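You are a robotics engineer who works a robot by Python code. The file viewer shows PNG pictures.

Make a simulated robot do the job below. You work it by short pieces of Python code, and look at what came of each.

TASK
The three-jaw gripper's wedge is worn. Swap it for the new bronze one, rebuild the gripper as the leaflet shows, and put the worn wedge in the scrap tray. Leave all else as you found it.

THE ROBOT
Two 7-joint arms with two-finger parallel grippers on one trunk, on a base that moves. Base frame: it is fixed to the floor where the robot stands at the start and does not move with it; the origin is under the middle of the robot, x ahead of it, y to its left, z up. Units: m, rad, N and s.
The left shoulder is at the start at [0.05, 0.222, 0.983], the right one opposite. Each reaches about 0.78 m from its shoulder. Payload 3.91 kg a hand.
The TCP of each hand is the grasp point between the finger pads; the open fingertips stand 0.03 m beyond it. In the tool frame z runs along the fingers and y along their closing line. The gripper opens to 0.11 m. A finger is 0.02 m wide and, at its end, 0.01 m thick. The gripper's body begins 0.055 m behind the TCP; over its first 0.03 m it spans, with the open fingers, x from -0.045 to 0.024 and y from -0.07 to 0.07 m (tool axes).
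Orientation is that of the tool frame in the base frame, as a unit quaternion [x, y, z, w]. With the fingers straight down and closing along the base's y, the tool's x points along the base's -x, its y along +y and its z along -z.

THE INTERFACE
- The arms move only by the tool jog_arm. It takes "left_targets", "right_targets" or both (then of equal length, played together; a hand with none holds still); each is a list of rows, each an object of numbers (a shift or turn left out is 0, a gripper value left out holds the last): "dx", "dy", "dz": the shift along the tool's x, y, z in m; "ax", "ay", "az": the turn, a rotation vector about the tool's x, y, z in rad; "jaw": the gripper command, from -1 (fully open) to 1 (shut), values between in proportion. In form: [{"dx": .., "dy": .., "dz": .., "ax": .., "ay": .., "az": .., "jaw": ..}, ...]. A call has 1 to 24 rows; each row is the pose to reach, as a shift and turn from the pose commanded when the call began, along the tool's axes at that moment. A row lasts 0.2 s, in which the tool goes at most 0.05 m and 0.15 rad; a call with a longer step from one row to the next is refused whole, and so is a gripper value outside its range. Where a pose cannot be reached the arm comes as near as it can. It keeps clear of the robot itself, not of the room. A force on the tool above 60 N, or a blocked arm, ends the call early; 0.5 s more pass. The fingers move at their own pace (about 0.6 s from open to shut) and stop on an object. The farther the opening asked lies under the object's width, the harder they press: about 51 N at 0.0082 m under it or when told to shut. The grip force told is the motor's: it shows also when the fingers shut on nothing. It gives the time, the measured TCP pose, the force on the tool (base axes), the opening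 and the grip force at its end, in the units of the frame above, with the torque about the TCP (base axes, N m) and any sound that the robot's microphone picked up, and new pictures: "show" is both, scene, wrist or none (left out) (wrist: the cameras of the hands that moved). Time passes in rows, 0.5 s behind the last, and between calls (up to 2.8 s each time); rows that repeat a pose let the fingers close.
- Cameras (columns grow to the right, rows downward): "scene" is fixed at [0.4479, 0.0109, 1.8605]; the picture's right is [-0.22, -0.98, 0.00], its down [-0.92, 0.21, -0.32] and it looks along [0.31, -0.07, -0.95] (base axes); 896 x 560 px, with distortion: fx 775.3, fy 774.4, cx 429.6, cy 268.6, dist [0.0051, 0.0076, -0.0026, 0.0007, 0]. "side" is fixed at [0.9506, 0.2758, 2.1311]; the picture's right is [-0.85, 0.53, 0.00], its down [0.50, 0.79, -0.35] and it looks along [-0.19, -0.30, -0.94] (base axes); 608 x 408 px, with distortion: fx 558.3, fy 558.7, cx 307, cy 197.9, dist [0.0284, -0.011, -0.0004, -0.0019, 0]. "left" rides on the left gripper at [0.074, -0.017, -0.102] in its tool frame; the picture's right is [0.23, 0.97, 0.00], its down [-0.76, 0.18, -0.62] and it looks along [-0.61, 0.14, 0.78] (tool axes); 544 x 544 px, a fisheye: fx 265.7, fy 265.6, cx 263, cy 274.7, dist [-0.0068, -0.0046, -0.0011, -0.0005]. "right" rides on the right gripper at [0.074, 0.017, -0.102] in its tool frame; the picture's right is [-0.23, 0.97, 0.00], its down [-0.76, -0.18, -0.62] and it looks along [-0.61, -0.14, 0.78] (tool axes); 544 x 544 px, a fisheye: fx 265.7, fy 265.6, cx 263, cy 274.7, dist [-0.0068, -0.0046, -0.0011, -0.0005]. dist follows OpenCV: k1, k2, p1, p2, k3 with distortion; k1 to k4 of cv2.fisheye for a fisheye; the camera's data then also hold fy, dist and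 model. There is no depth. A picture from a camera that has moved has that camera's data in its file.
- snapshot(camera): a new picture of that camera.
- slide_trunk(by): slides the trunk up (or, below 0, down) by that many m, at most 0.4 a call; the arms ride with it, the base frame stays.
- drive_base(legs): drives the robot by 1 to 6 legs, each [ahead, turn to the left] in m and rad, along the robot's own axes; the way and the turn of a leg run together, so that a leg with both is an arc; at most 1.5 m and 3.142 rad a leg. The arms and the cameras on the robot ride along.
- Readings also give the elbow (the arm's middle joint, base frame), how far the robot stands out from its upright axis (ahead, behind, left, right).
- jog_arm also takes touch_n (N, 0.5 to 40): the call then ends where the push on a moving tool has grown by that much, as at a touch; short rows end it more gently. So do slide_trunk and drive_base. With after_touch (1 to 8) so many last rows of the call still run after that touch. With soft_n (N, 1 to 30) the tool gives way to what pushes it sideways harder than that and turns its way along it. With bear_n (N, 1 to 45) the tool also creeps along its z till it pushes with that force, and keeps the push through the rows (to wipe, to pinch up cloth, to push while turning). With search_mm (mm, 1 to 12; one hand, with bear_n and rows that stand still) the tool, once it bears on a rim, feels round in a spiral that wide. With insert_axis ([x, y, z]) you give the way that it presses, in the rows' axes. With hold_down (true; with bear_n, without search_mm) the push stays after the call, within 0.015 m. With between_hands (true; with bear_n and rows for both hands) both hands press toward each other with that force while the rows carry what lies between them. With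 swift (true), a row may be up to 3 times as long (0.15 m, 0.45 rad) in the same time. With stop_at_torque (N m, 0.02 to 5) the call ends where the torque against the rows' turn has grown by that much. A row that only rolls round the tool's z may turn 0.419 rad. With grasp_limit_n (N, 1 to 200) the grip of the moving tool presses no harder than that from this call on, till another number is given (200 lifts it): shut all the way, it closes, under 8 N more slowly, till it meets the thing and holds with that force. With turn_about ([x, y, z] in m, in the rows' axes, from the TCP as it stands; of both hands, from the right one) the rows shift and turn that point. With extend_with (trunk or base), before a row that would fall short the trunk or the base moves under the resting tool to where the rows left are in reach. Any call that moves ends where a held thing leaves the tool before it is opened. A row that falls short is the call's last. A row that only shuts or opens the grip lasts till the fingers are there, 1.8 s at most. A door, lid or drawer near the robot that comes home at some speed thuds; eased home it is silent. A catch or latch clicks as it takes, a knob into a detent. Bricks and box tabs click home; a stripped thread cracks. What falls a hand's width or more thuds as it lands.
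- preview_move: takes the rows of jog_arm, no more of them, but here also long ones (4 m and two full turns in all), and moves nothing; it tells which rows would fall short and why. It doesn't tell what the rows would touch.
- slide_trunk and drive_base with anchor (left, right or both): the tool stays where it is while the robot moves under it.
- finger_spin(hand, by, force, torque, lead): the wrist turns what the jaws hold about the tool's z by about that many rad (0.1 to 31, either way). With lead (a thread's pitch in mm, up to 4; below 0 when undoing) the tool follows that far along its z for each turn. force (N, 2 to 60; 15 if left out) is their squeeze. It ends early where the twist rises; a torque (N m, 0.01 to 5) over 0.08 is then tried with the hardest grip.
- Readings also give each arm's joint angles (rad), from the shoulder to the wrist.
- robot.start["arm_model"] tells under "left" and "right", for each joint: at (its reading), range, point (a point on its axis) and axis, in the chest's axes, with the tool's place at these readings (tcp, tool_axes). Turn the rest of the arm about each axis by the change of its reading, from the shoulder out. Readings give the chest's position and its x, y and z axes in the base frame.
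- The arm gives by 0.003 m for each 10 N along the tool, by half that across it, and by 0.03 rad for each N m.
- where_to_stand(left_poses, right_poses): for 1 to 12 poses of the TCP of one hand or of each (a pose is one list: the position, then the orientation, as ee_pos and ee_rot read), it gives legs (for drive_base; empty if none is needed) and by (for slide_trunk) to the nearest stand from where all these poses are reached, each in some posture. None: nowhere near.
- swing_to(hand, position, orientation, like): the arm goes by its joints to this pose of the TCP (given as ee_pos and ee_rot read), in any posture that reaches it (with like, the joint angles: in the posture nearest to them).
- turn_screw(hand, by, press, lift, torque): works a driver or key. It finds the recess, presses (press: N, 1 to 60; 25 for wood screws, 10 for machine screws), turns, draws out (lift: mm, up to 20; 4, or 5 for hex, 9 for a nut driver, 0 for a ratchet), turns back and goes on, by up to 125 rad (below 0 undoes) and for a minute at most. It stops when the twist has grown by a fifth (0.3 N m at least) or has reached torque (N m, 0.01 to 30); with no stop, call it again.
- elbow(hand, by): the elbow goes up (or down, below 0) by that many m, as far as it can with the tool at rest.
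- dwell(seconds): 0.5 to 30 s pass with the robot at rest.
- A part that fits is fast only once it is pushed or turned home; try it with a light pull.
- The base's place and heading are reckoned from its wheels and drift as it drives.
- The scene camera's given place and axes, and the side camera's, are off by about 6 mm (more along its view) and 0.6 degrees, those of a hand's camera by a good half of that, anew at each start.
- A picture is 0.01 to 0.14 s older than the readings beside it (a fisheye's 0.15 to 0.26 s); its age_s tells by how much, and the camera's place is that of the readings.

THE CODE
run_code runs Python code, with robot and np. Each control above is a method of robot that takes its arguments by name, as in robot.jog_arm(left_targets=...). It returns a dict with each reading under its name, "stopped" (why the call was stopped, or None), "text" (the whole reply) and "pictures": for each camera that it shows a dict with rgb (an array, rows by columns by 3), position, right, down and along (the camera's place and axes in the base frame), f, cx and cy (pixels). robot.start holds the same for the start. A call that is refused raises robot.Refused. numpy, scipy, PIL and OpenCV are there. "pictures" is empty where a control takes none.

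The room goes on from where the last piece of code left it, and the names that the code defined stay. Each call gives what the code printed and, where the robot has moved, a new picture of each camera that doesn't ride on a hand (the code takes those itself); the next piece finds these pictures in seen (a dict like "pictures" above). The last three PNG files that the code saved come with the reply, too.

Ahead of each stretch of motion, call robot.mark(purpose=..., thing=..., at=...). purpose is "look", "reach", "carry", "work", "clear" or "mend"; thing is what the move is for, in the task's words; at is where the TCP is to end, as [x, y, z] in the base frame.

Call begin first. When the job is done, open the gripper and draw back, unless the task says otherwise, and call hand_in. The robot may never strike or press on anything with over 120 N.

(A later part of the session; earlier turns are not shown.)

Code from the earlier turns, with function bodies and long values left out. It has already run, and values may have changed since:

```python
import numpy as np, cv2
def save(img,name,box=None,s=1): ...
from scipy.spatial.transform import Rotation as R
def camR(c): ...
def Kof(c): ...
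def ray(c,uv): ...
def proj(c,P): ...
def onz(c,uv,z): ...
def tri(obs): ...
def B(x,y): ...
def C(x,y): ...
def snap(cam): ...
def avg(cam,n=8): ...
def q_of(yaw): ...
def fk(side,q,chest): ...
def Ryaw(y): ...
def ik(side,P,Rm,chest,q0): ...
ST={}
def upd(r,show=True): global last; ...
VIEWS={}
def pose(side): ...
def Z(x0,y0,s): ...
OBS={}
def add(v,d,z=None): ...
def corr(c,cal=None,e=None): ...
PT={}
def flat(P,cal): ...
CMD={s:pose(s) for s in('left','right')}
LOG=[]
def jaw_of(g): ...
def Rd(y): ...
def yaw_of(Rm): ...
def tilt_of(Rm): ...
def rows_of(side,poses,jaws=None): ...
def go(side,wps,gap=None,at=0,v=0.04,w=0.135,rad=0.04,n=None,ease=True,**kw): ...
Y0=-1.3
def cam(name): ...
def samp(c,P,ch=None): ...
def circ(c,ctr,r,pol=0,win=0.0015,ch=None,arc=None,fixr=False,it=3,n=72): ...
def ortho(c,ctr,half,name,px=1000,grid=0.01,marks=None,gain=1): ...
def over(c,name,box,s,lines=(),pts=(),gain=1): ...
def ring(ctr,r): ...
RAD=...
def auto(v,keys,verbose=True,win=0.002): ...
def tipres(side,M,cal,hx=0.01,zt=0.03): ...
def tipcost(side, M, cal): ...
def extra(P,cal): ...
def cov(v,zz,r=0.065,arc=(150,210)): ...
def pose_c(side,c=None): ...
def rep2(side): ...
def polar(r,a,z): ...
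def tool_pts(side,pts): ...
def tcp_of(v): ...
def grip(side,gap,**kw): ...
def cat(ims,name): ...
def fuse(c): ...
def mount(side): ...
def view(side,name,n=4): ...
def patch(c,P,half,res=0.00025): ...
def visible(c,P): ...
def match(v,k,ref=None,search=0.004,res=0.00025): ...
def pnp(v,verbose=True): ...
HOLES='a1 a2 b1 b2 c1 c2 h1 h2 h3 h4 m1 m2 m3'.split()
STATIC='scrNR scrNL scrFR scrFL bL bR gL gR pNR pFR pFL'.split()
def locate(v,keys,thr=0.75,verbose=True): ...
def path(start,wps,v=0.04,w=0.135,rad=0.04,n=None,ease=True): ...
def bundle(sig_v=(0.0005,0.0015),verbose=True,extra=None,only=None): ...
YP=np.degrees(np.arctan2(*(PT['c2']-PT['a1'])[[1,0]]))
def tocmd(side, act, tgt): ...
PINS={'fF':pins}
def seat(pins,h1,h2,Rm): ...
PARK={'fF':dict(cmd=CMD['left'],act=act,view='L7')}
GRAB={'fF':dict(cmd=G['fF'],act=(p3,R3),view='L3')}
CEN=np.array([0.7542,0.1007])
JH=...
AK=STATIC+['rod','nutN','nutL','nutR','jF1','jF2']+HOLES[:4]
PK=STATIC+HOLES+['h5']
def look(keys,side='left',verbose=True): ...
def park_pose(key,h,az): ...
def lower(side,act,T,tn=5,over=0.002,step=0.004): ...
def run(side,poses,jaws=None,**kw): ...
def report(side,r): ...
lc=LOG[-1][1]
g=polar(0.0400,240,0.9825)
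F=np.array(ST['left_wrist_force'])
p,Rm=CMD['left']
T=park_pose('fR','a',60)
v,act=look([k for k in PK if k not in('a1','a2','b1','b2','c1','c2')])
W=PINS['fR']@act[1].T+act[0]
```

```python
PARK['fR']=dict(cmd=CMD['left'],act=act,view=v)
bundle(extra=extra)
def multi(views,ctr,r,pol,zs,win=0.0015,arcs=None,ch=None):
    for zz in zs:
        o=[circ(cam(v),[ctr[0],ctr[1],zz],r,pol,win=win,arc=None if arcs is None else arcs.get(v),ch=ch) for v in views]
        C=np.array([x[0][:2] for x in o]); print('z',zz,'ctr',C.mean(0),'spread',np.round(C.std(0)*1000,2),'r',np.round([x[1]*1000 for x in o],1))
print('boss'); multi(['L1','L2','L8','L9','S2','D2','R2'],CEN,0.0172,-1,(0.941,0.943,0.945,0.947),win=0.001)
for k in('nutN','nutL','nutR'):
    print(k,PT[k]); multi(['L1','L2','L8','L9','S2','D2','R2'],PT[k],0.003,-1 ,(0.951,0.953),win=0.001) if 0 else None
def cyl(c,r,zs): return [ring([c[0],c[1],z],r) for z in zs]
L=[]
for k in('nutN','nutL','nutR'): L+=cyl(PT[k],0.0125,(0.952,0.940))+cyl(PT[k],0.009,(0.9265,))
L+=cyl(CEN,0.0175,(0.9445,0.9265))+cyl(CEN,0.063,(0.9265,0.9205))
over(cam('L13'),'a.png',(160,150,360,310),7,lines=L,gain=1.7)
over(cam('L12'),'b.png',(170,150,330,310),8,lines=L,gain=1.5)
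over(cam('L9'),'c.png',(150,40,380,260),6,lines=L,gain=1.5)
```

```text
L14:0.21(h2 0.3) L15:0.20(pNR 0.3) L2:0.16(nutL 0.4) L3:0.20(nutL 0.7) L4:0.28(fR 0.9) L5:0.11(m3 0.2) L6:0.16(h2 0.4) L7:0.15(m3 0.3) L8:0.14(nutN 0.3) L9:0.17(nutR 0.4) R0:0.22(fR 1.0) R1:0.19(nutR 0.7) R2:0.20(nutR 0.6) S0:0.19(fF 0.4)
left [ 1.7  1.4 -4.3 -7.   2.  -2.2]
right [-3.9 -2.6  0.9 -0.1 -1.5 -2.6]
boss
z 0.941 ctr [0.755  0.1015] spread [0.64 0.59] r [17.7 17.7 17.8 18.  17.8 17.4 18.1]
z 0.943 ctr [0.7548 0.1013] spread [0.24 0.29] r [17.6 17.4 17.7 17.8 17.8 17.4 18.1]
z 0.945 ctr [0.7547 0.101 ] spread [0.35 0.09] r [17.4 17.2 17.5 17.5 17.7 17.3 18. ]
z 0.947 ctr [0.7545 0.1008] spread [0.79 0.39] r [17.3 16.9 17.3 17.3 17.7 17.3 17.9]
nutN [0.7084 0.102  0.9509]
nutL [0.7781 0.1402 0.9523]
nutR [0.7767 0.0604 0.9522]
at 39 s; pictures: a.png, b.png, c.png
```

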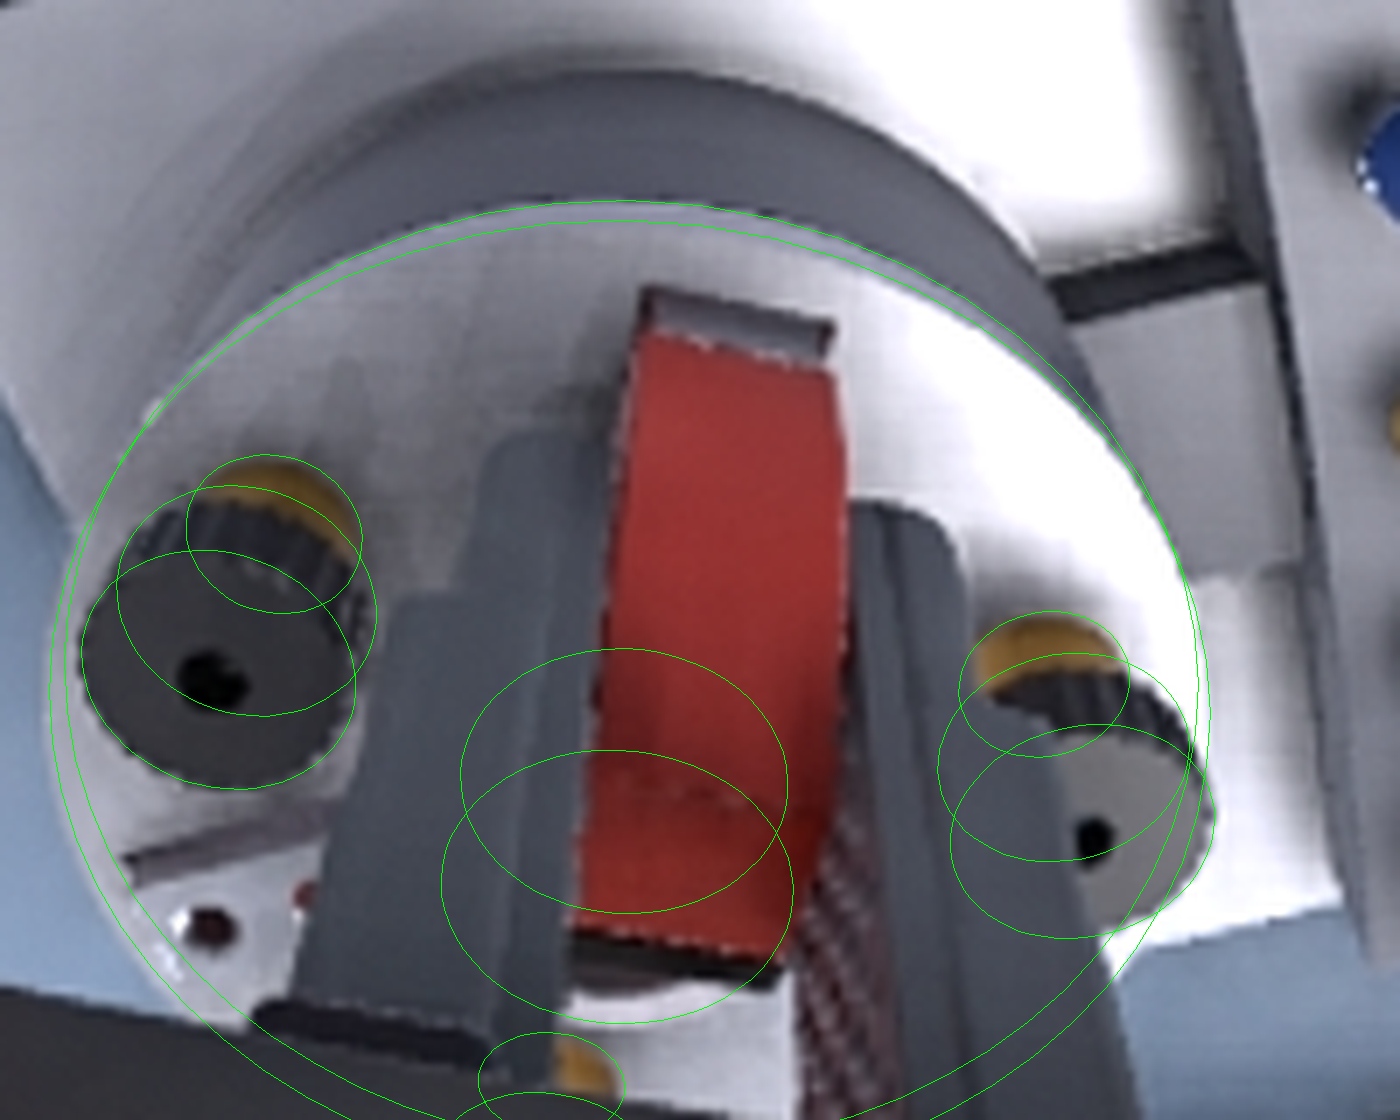

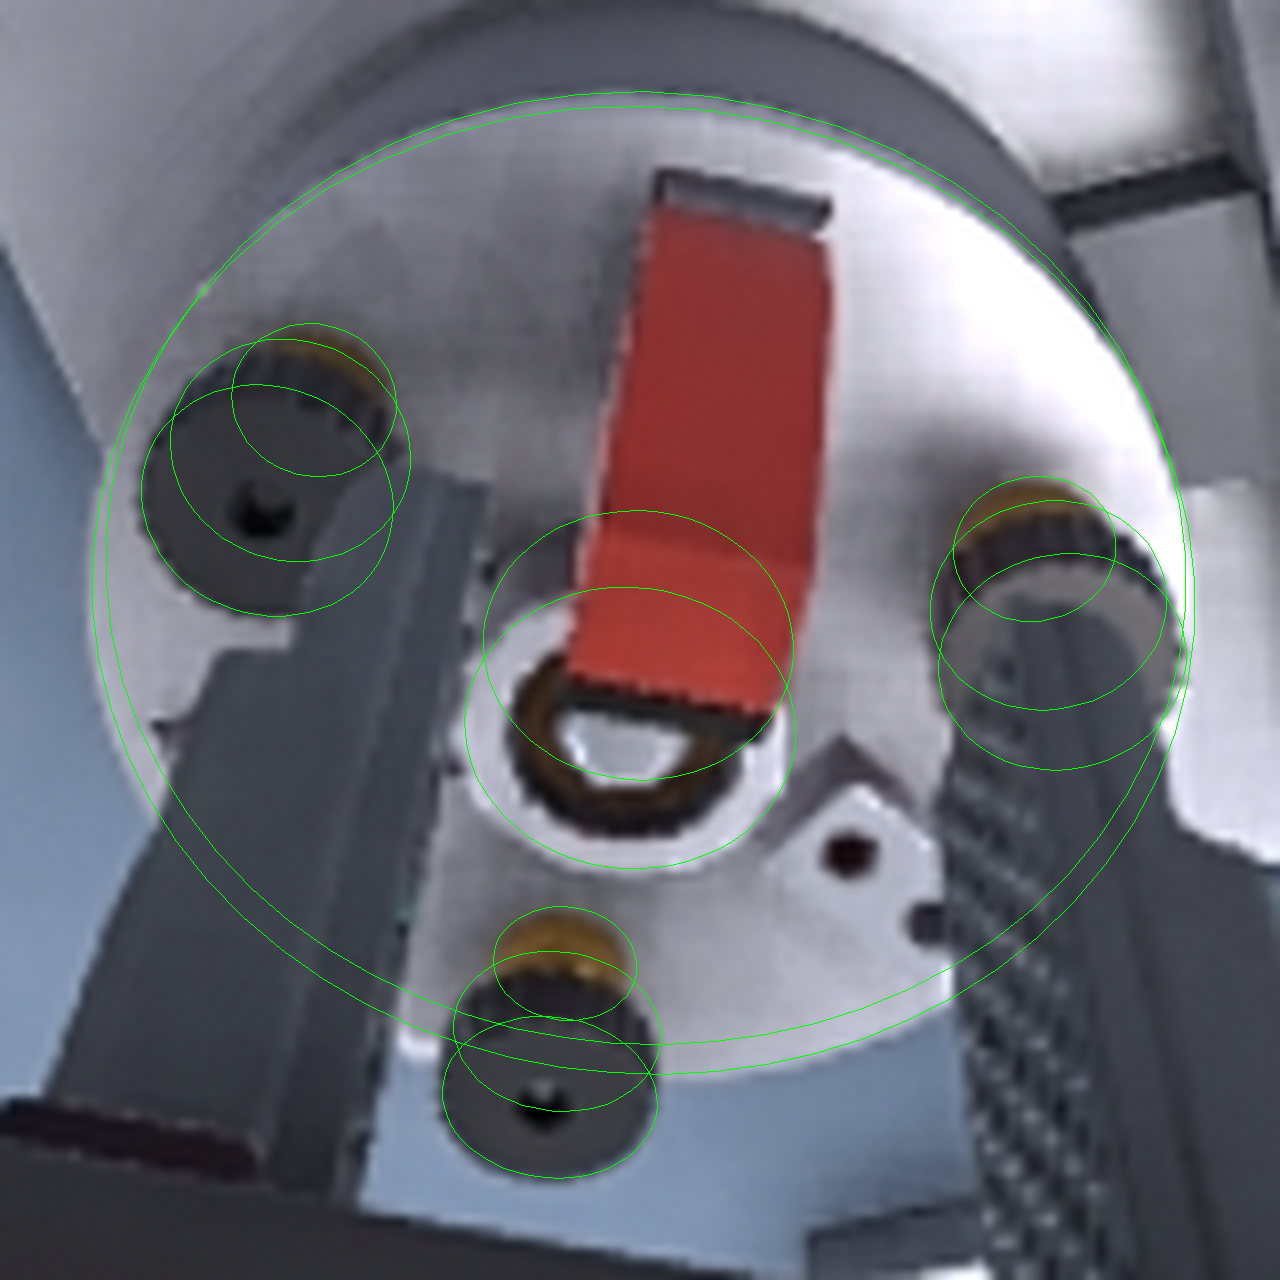

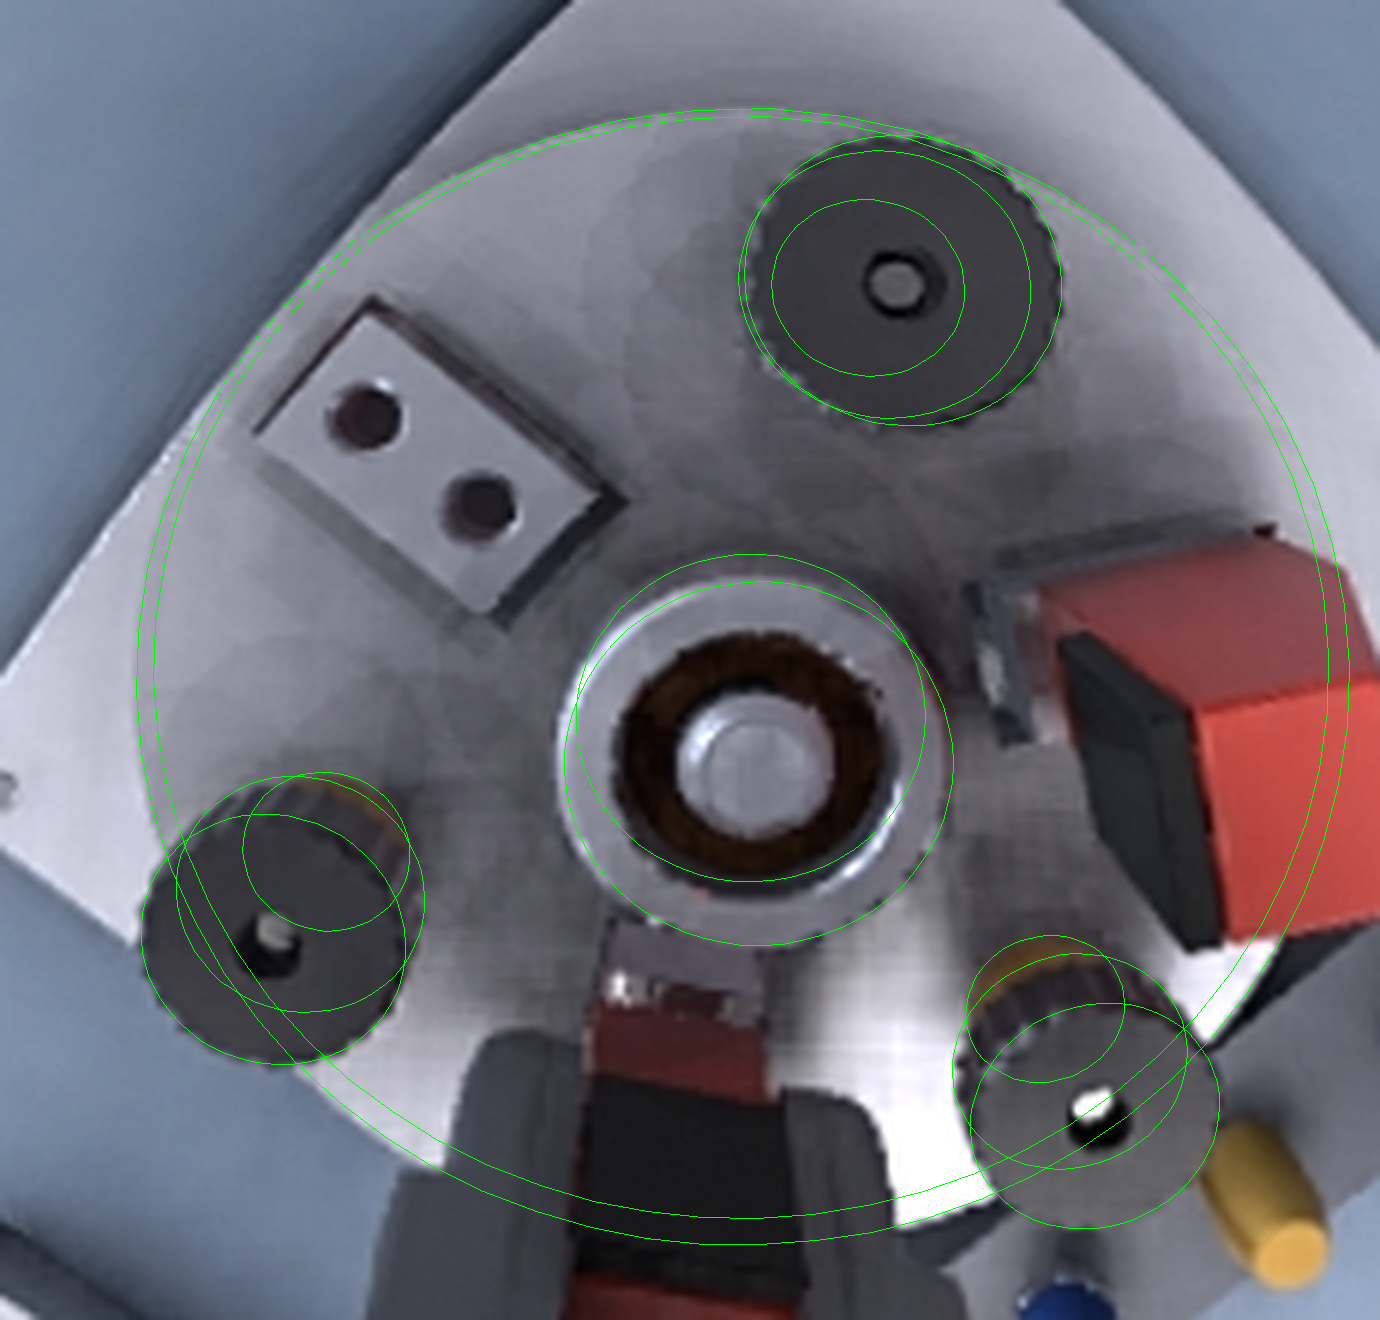

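```python
CEN=np.array([0.7546,0.1009])
JK='jF1 jF2 jL1 jL2 jR1 jR2'.split()
robot.mark(purpose='clear',thing='right red finger',at=(CMD['left'][0]+[0,0,0.06]).tolist())
grip('left',0.035)
p,Rm=CMD['left']
g=np.r_[PT['nutL'][:2],0.974]
robot.mark(purpose='reach',thing='left thumb nut',at=g.tolist())
go('left',[([p[0],p[1],0.985],YP-3),([g[0]-0.003,g[1]+0.04,1.025],-22),([g[0],g[1],0.998],-30)],v=0.045,w=0.145,rad=[0.02,0.025])
AK=STATIC+['rod','nutN','nutL','nutR']+JK+HOLES[:2]+['h1','h2']
v,act=look(AK)
print(last['text'].split('\n')[-3:],ST['left_joint angles'])
over(cam(v),'a.png',(60,0,500,330),3.3,pts=list(PT.values()),lines=cyl(PT['nutL'],0.0125,(0.952,)))
```

```text
t=39.4 pos=[0.7557 0.3264 0.9228] yaw=88.54 tilt=[-0.08 -0.08] err_mm=[-0.8  0.5  0. ] F=[0.0, 0.5, 0.4] T=[-0.03, 0.0, -0.03] gap=0.0349 grip=0.1
t=43.4 pos=[0.7786 0.1402 0.9965] yaw=-30.13 tilt=[ 0.33 -0.09] err_mm=[ 0.5  0.  -1.5] F=[-0.4, -0.1, 0.7] T=[0.0, 0.02, -0.01] gap=0.0349 grip=0.0
L16 pnp {'scrNR': 0.2, 'scrNL': 0.2, 'scrFL': 0.5, 'bL': 0.6, 'bR': 0.2, 'gL': 0.0, 'gR': 0.2, 'pFR': 0.1, 'rod': 0.4, 'nutR': 0.8, 'jL1': 0.7, 'jL2': 0.4, 'jR1': 0.1, 'jR2': 0.1} e [ 1.6 -0.3 -1.2  2.3  1.1  1.8]
  tcp [0.7776 0.1428 0.9975] yaw -30.20 tilt [0.24 0.15]
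['stands out: [0.528, 0.293, 0.435, 0.408]', 'chest position: [0.2992, -0.0009, 1.1816]', 'chest axes: [[1.0, 0.0055, -0.0001], [-0.0055, 1.0, 0.0], [0.0001, 0.0, 1.0]]'] [1.772, 0.572, -1.833, 1.602, -1.41, 1.412, -2.677]
at 43 s; pictures: scene, side, a.png
```

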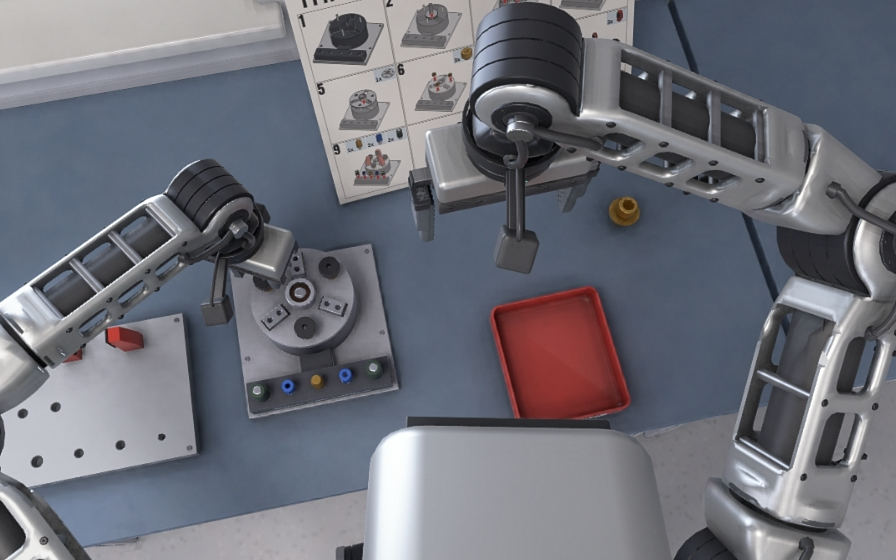

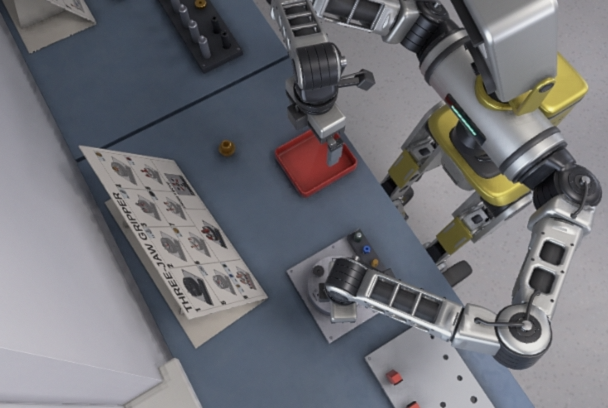

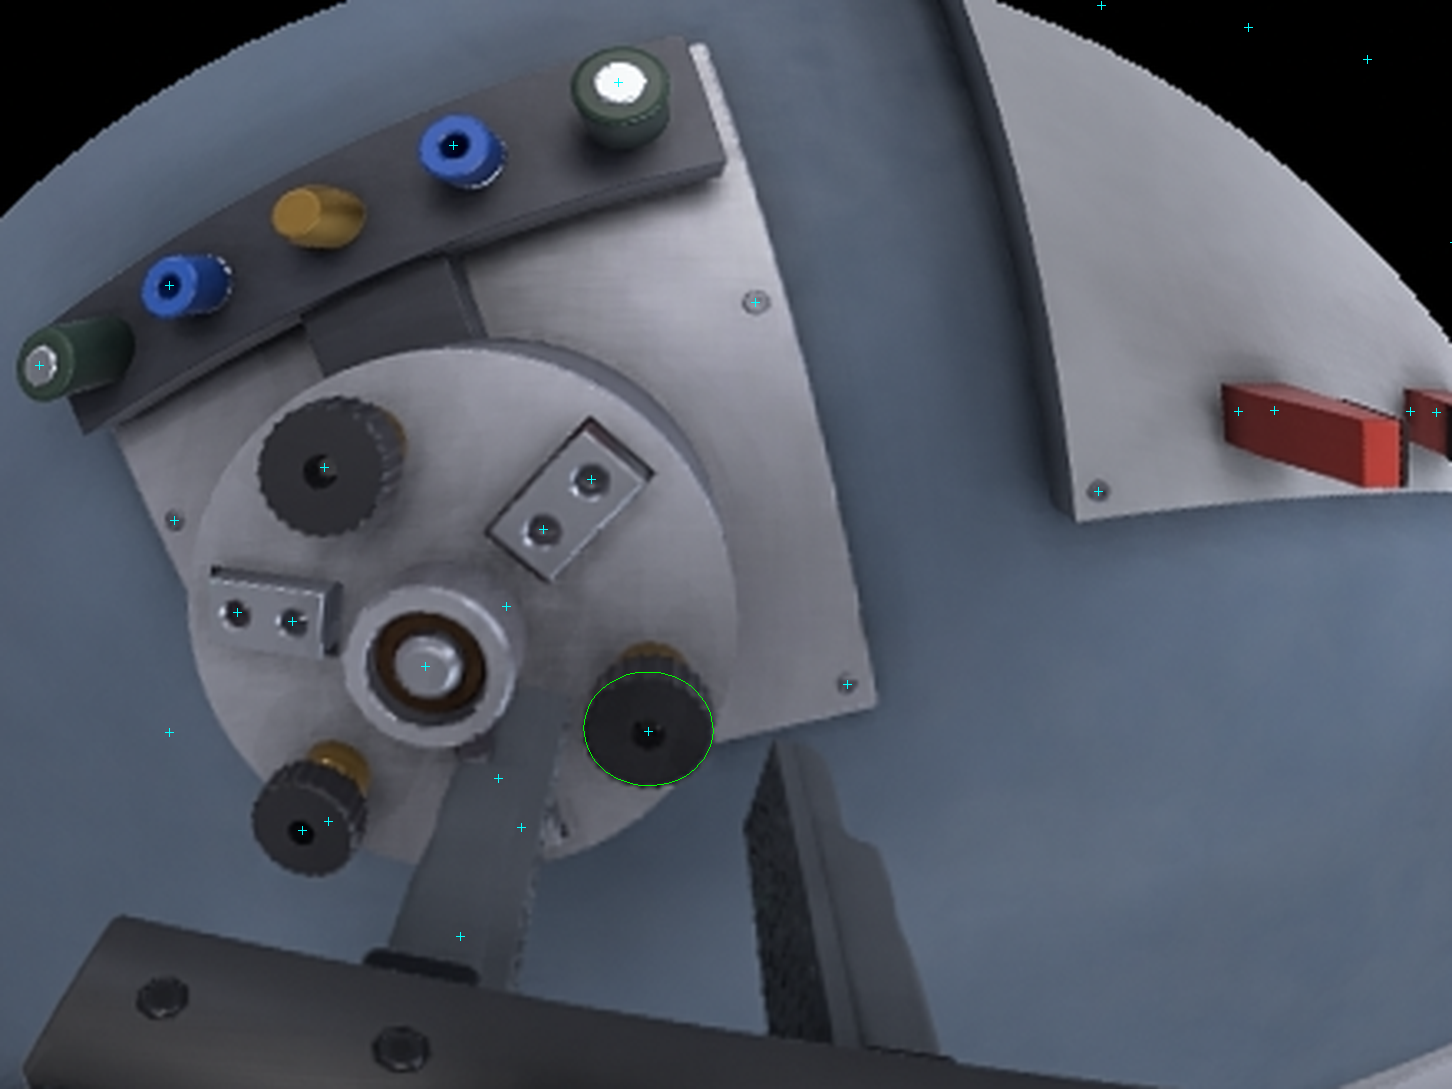

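```python
NUT={'nutL':np.array([0.7782,0.1402]),'nutR':np.array([0.7768,0.0604]),'nutN':np.array([0.7085,0.1019])}
mid=((act[0]+pose('left')[0])/2,act[1])
go('left',[tocmd('left',mid,(np.r_[NUT['nutL'],0.974],-30))],v=0.015,gap=0.033)
v,act=look(AK)
over(cam(v),'a.png',(160,140,340,300),6,lines=cyl(NUT['nutL'],0.0125,(0.952,)),gain=1.4)
print('nut in tool',act[1].T@(np.r_[NUT['nutL'],0.952]-act[0]))
```

```text
t=44.5 pos=[0.7787 0.1398 0.9751] yaw=-30.16 tilt=[-0.37 -0.49] err_mm=[0.5 0.9 0.1] F=[-0.3, -0.7, 0.6] T=[0.01, 0.0, -0.01] gap=0.0333 grip=0.1
L17 pnp {'scrNR': 0.4, 'scrNL': 0.3, 'scrFL': 0.5, 'bL': 0.6, 'bR': 0.2, 'gL': 0.1, 'gR': 0.1, 'pFR': 0.1, 'rod': 0.5, 'nutR': 0.7, 'jL1': 1.0, 'jL2': 0.4, 'jR1': 0.2, 'jR2': 0.1} e [ 0.   0.5 -0.9  0.5  1.3  0.3]
  tcp [0.7777 0.1403 0.9758] yaw -30.14 tilt [-0.34 -0.37]
nut in tool [-0.0005  0.0003  0.0238]
at 45 s; pictures: scene, side, a.png
```

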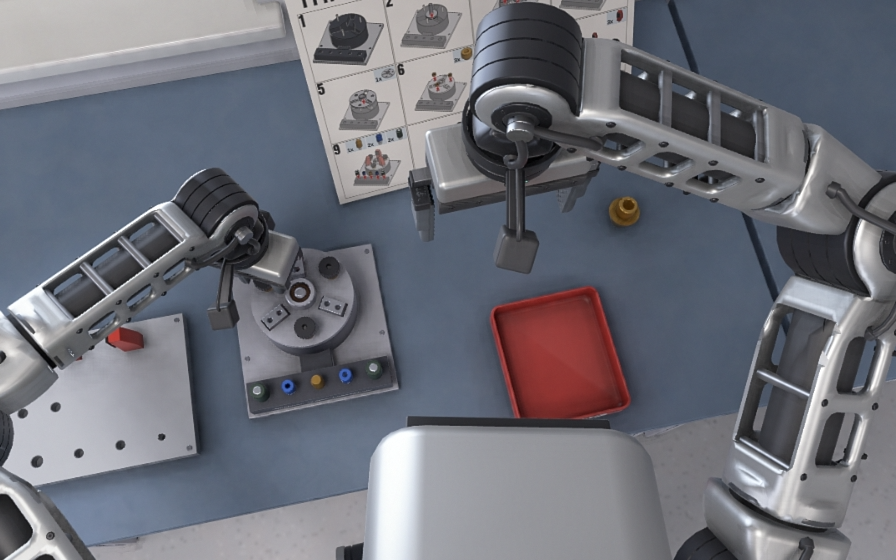

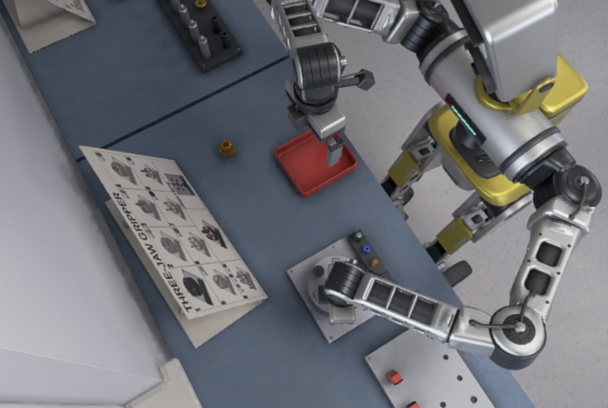

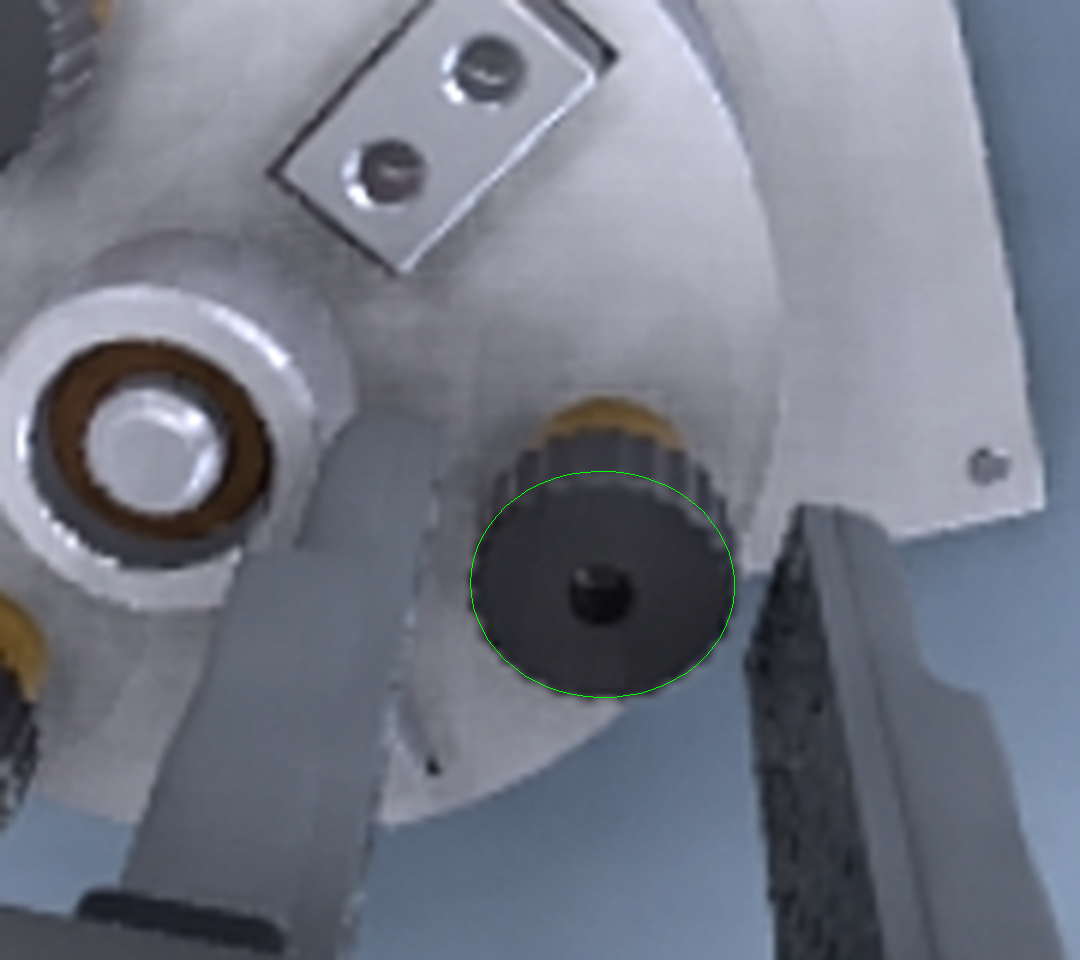

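```python
NUT['nutL']=np.array([0.7784,0.1401])
tg=tocmd('left',act,(np.r_[NUT['nutL'],0.9738],-30))
run('left',[tg,tg],[jaw_of(0.033),1.0])
v,act=look(AK); v0=v
robot.mark(purpose='work',thing='unscrew the left thumb nut',at=act[0].tolist())
def roll(side,deg,step=0.4,dz=0.0,**kw):
    # turn about the world's up axis by deg (positive is anticlockwise from above)
    A=np.radians(abs(deg)); n=max(1,int(np.ceil(A/step+0.9))); w=np.ones(n); 
    if n>2: w[0]=0.5; w[-1]=0.6
    a=np.cumsum(w)/w.sum()*np.radians(deg)
    p0,R0=CMD[side]
    rows=[dict(az=float(-x),**({'dz':float(-dz*x/a[-1])} if dz else {})) for x in a]
    r=upd(robot.jog_arm(**{side+'_targets':rows},**kw),False)
    CMD[side]=(p0-R0[:,2]*dz,R0@R.from_rotvec([0,0,-a[-1]]).as_matrix())
    if r['stopped']:
        ang=R.from_matrix(R0.T@pose(side)[1]).as_euler('zyx')[0]
        CMD[side]=(p0,R0@R.from_rotvec([0,0,ang]).as_matrix())
    report(side,r); return r
roll('left',150,stop_at_torque=1.0)
v,act=look(AK)
cat([over(cam(w),None,(190,170,320,290),6,gain=1.5) for w in (v0,v)],'a.png')
```

```text
t=45.2 pos=[0.7781 0.1395 0.9736] yaw=-29.80 tilt=[ 0.33 -0.09] err_mm=[-0.8  0.8  0.6] F=[-0.1, 2.9, 4.4] T=[-0.03, 0.17, -0.05] gap=0.0247 grip=51.2
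L18 pnp {'scrNR': 0.3, 'scrNL': 0.1, 'scrFL': 0.4, 'bL': 0.6, 'bR': 0.2, 'gL': 0.1, 'gR': 0.2, 'pFR': 0.2, 'rod': 0.6, 'nutR': 0.6, 'jL1': 0.9, 'jL2': 0.3, 'jR1': 0.2, 'jR2': 0.0} e [ 0.2 -0.  -0.6  1.4  1.4 -0.2]
  tcp [0.778  0.14   0.9733] yaw -29.67 tilt [ 0.22 -0.07]
t=47.3 pos=[0.7777 0.1396 0.9746] yaw=119.84 tilt=[-0.03  0.41] err_mm=[-1.2  0.9  1.6] F=[-0.8, 4.3, 2.9] T=[-0.02, 0.28, -0.03] gap=0.0247 grip=51.5
L19 pnp {'scrNR': 0.1, 'scrFR': 0.1, 'scrFL': 0.3, 'bL': 0.4, 'bR': 0.3, 'gR': 0.2, 'rod': 0.8, 'jF1': 0.3, 'jF2': 0.4, 'jR1': 0.6, 'jR2': 0.4} e [ 0.4 -0.5  0.9  2.2 -8.8 14.2]
  tcp [0.7782 0.1404 0.9734] yaw 118.88 tilt [-0.   0.2]
at 47 s; pictures: scene, side, a.png
```

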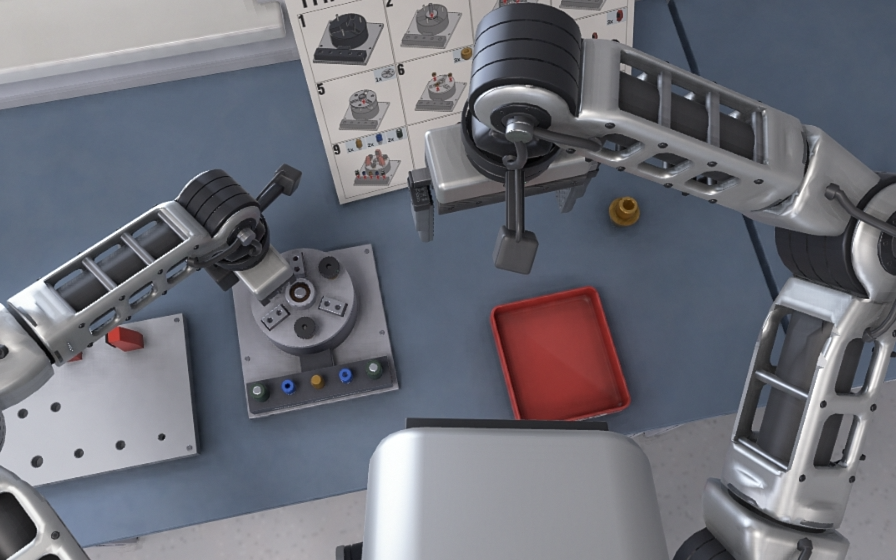

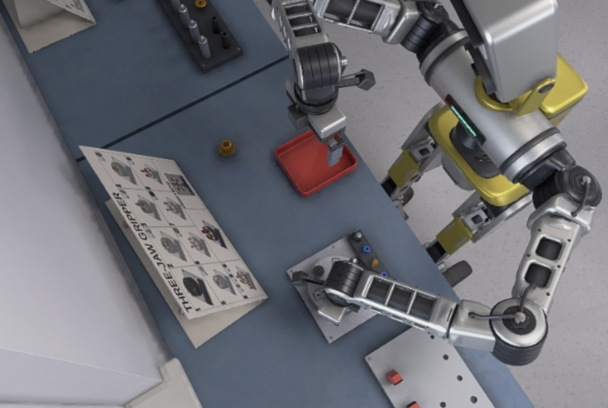

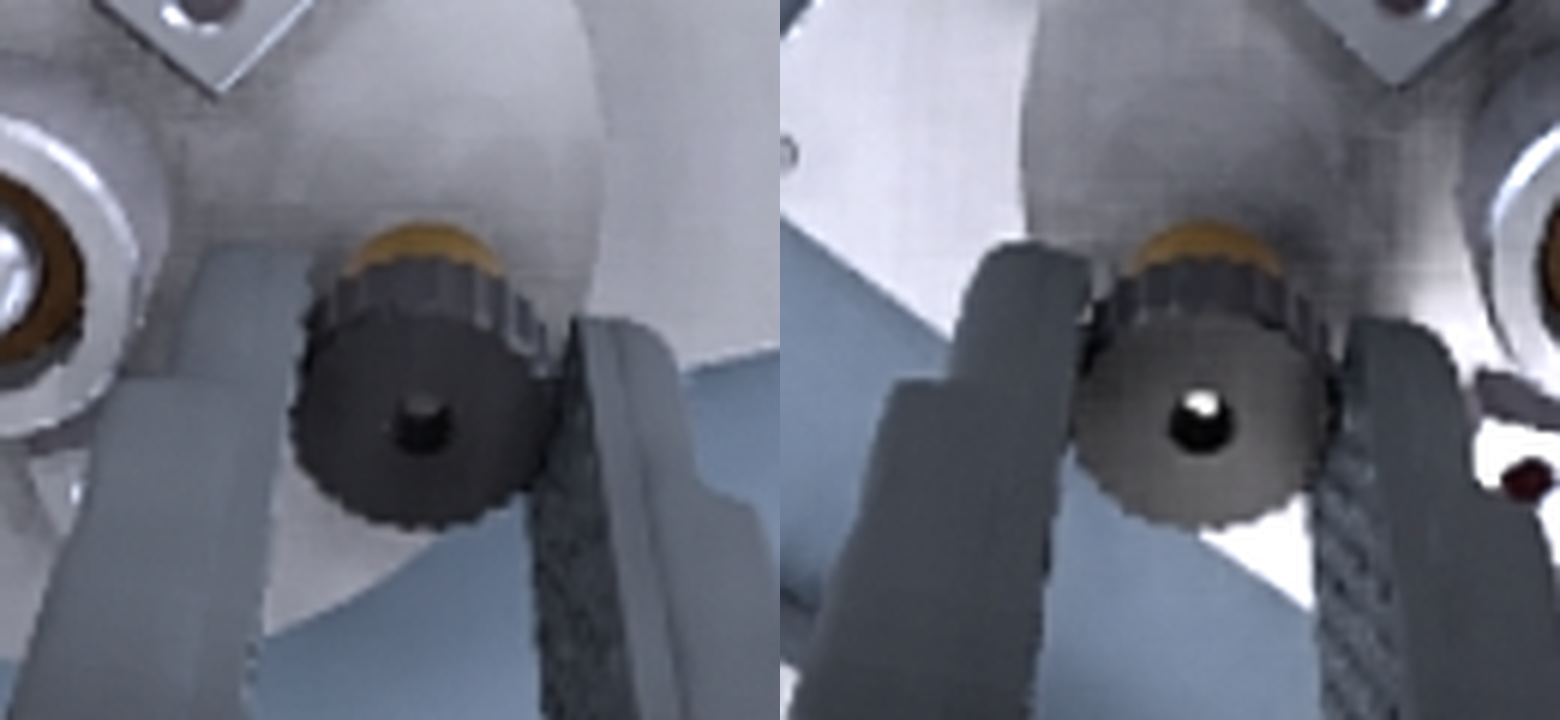

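```python
GRAB['nutL']=dict(cmd=CMD['left'],act=act,view=v)
p,Rm=CMD['left']
run('left',[(p+[0.0002,0.0006,d],Rm) for d in (0.003,0.006,0.009,0.012,0.015)],touch_n=16)
v,act=look(AK)
cat([over(cam(w),None,(190,170,320,290),6,gain=1.5) for w in ('L19',v)],'a.png')
```

```text
t=48.7 pos=[0.7777 0.1396 0.9746] yaw=120.00 tilt=[0.02 0.26] err_mm=[-1.4  0.3  0. ] F=[-1.6, 1.8, -5.5] T=[0.04, 0.04, -0.04] gap=0.0247 grip=51.0
   > stopped in row 5 (left hand): the force on the tool changed by as much as was asked; the commanded pose now lies on the row's line, as far along as the tool got
L20 pnp {'scrNR': 0.2, 'scrFR': 0.2, 'scrFL': 0.1, 'bL': 0.1, 'bR': 0.2, 'gR': 0.1, 'rod': 0.9, 'jF1': 0.1, 'jF2': 0.2, 'jR1': 0.6, 'jR2': 0.3} e [-0.5 -0.6  0.6  1.3 -0.5 -0.7]
  tcp [0.7782 0.1402 0.9737] yaw 120.02 tilt [0.09 0.28]
at 49 s; pictures: scene, side, a.png
```

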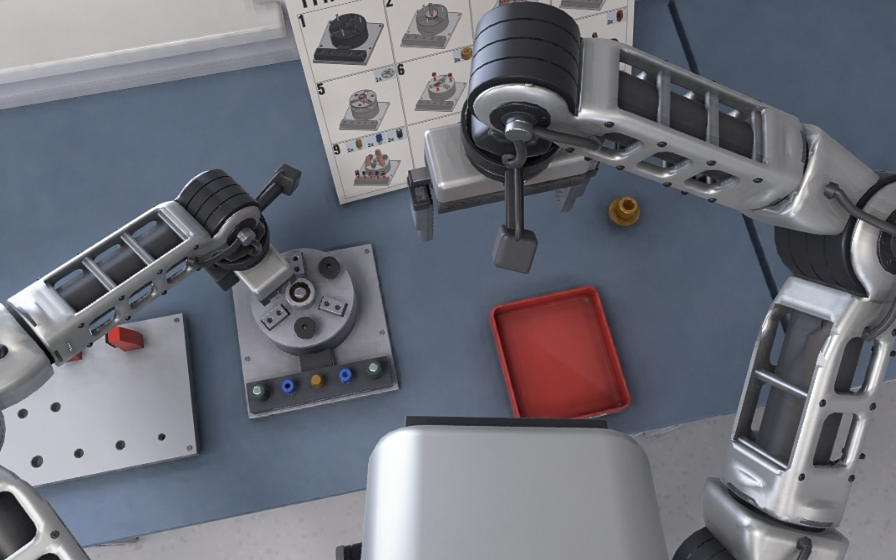

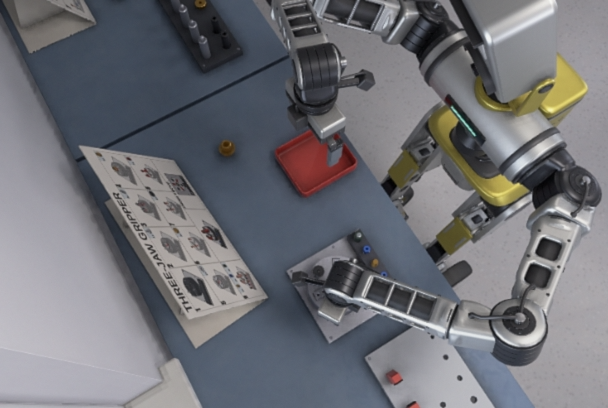

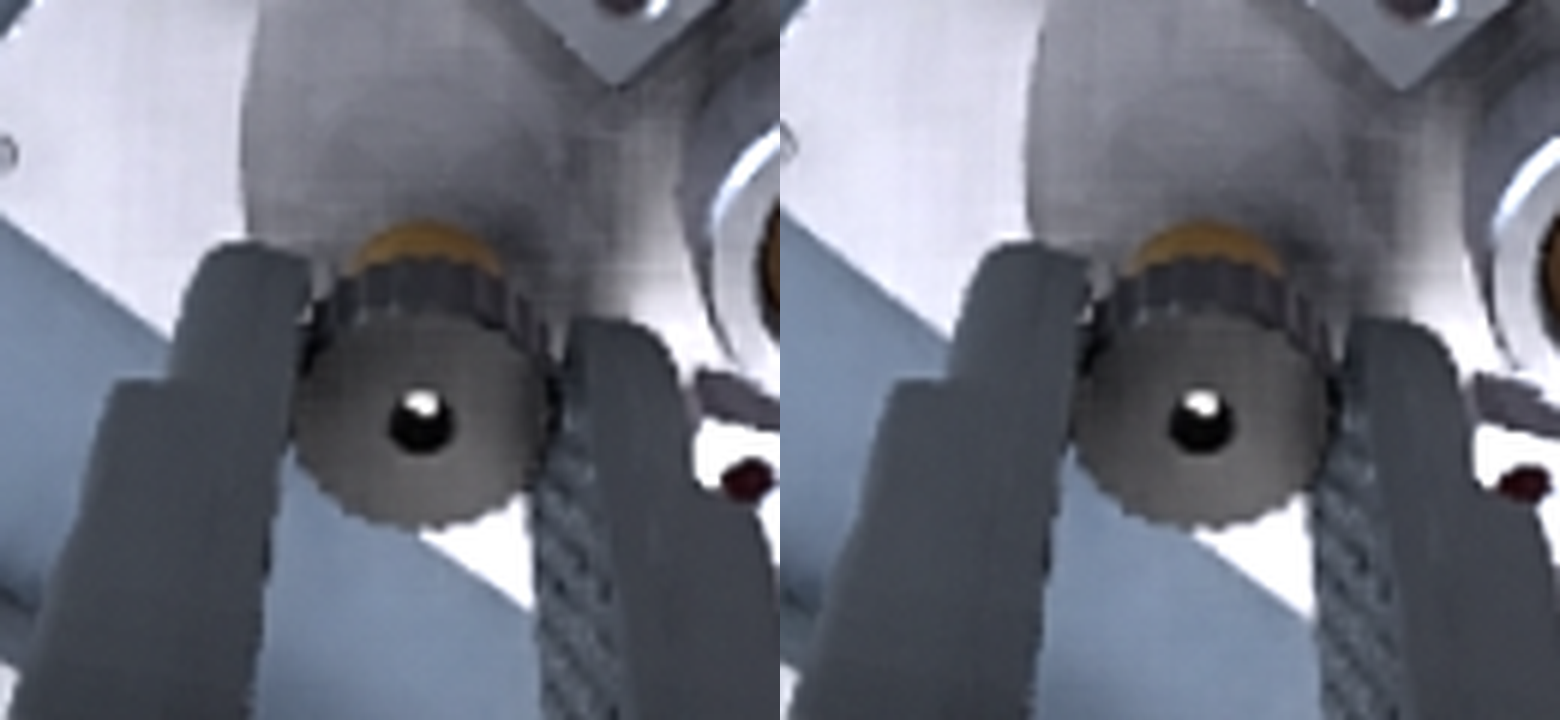

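```python
r=upd(robot.finger_spin(hand='left',by=-12.6,force=20,lead=-0.8))
CMD['left']=pose('left')
v,act=look(AK)
over(cam(v),'a.png',(160,140,340,300),6,lines=cyl(NUT['nutL'],0.0125,(0.952,0.954)),gain=1.4)
```

```text
time: 117.1
left_ee_pos: [0.7791, 0.1395, 0.9779]
left_ee_rot: [0.57, 0.822, 0.002, -0.003]
left_wrist_force: [0.5, -1.2, -0.2]
left_mean force: [-0.08, 0.09, 0.02]
left_wrist_torque: [0.04, 0.03, 0.0]
left_finger_gap: 0.039
left_grip_force: 0.0
left_joint angles: [1.688, 0.567, -1.777, 1.59, -1.475, 1.435, 2.927]
left_elbow: [0.609, 0.3644, 1.2078]
right_ee_pos: [0.69, -0.1032, 1.259]
right_ee_rot: [-0.002, 1.0, 0.0, 0.001]
right_wrist_force: [-0.9, -0.8, 0.7]
right_mean force: [-0.03, -0.06, -0.06]
right_wrist_torque: [0.0, 0.02, 0.02]
right_finger_gap: 0.1099
right_grip_force: 0.2
right_joint angles: [2.073, 0.473, -1.339, 1.541, -1.093, 2.012, -1.909]
right_elbow: [0.5908, -0.3382, 1.3165]
trunk travel left (down, up): [-0.423, 0.059]
robot x, y, heading: [0.3019, 0.003, 0.007]
stands out: [0.54, 0.293, 0.433, 0.408]
chest position: [0.2989, -0.0008, 1.181]
chest axes: [[1.0, 0.0055, 0.0], [-0.0055, 1.0, 0.0], [0.0, 0.0, 1.0]]
fingers rolled: -10.315
strokes: 8
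L21 pnp {'scrNL': 0.3, 'scrFL': 0.5, 'bL': 0.5, 'bR': 0.2, 'gL': 0.2, 'gR': 0.1, 'pFR': 0.2, 'jF2': 0.4, 'jL1': 0.7, 'jL2': 0.2, 'jR1': 0.3, 'jR2': 0.3} e [-0.2 -0.5 -0.3  4.8 -0.2  0.7]
  tcp [0.7782 0.1404 0.978 ] yaw -69.57 tilt [-0.34  0.66]
at 117 s; pictures: scene, side, a.png
```

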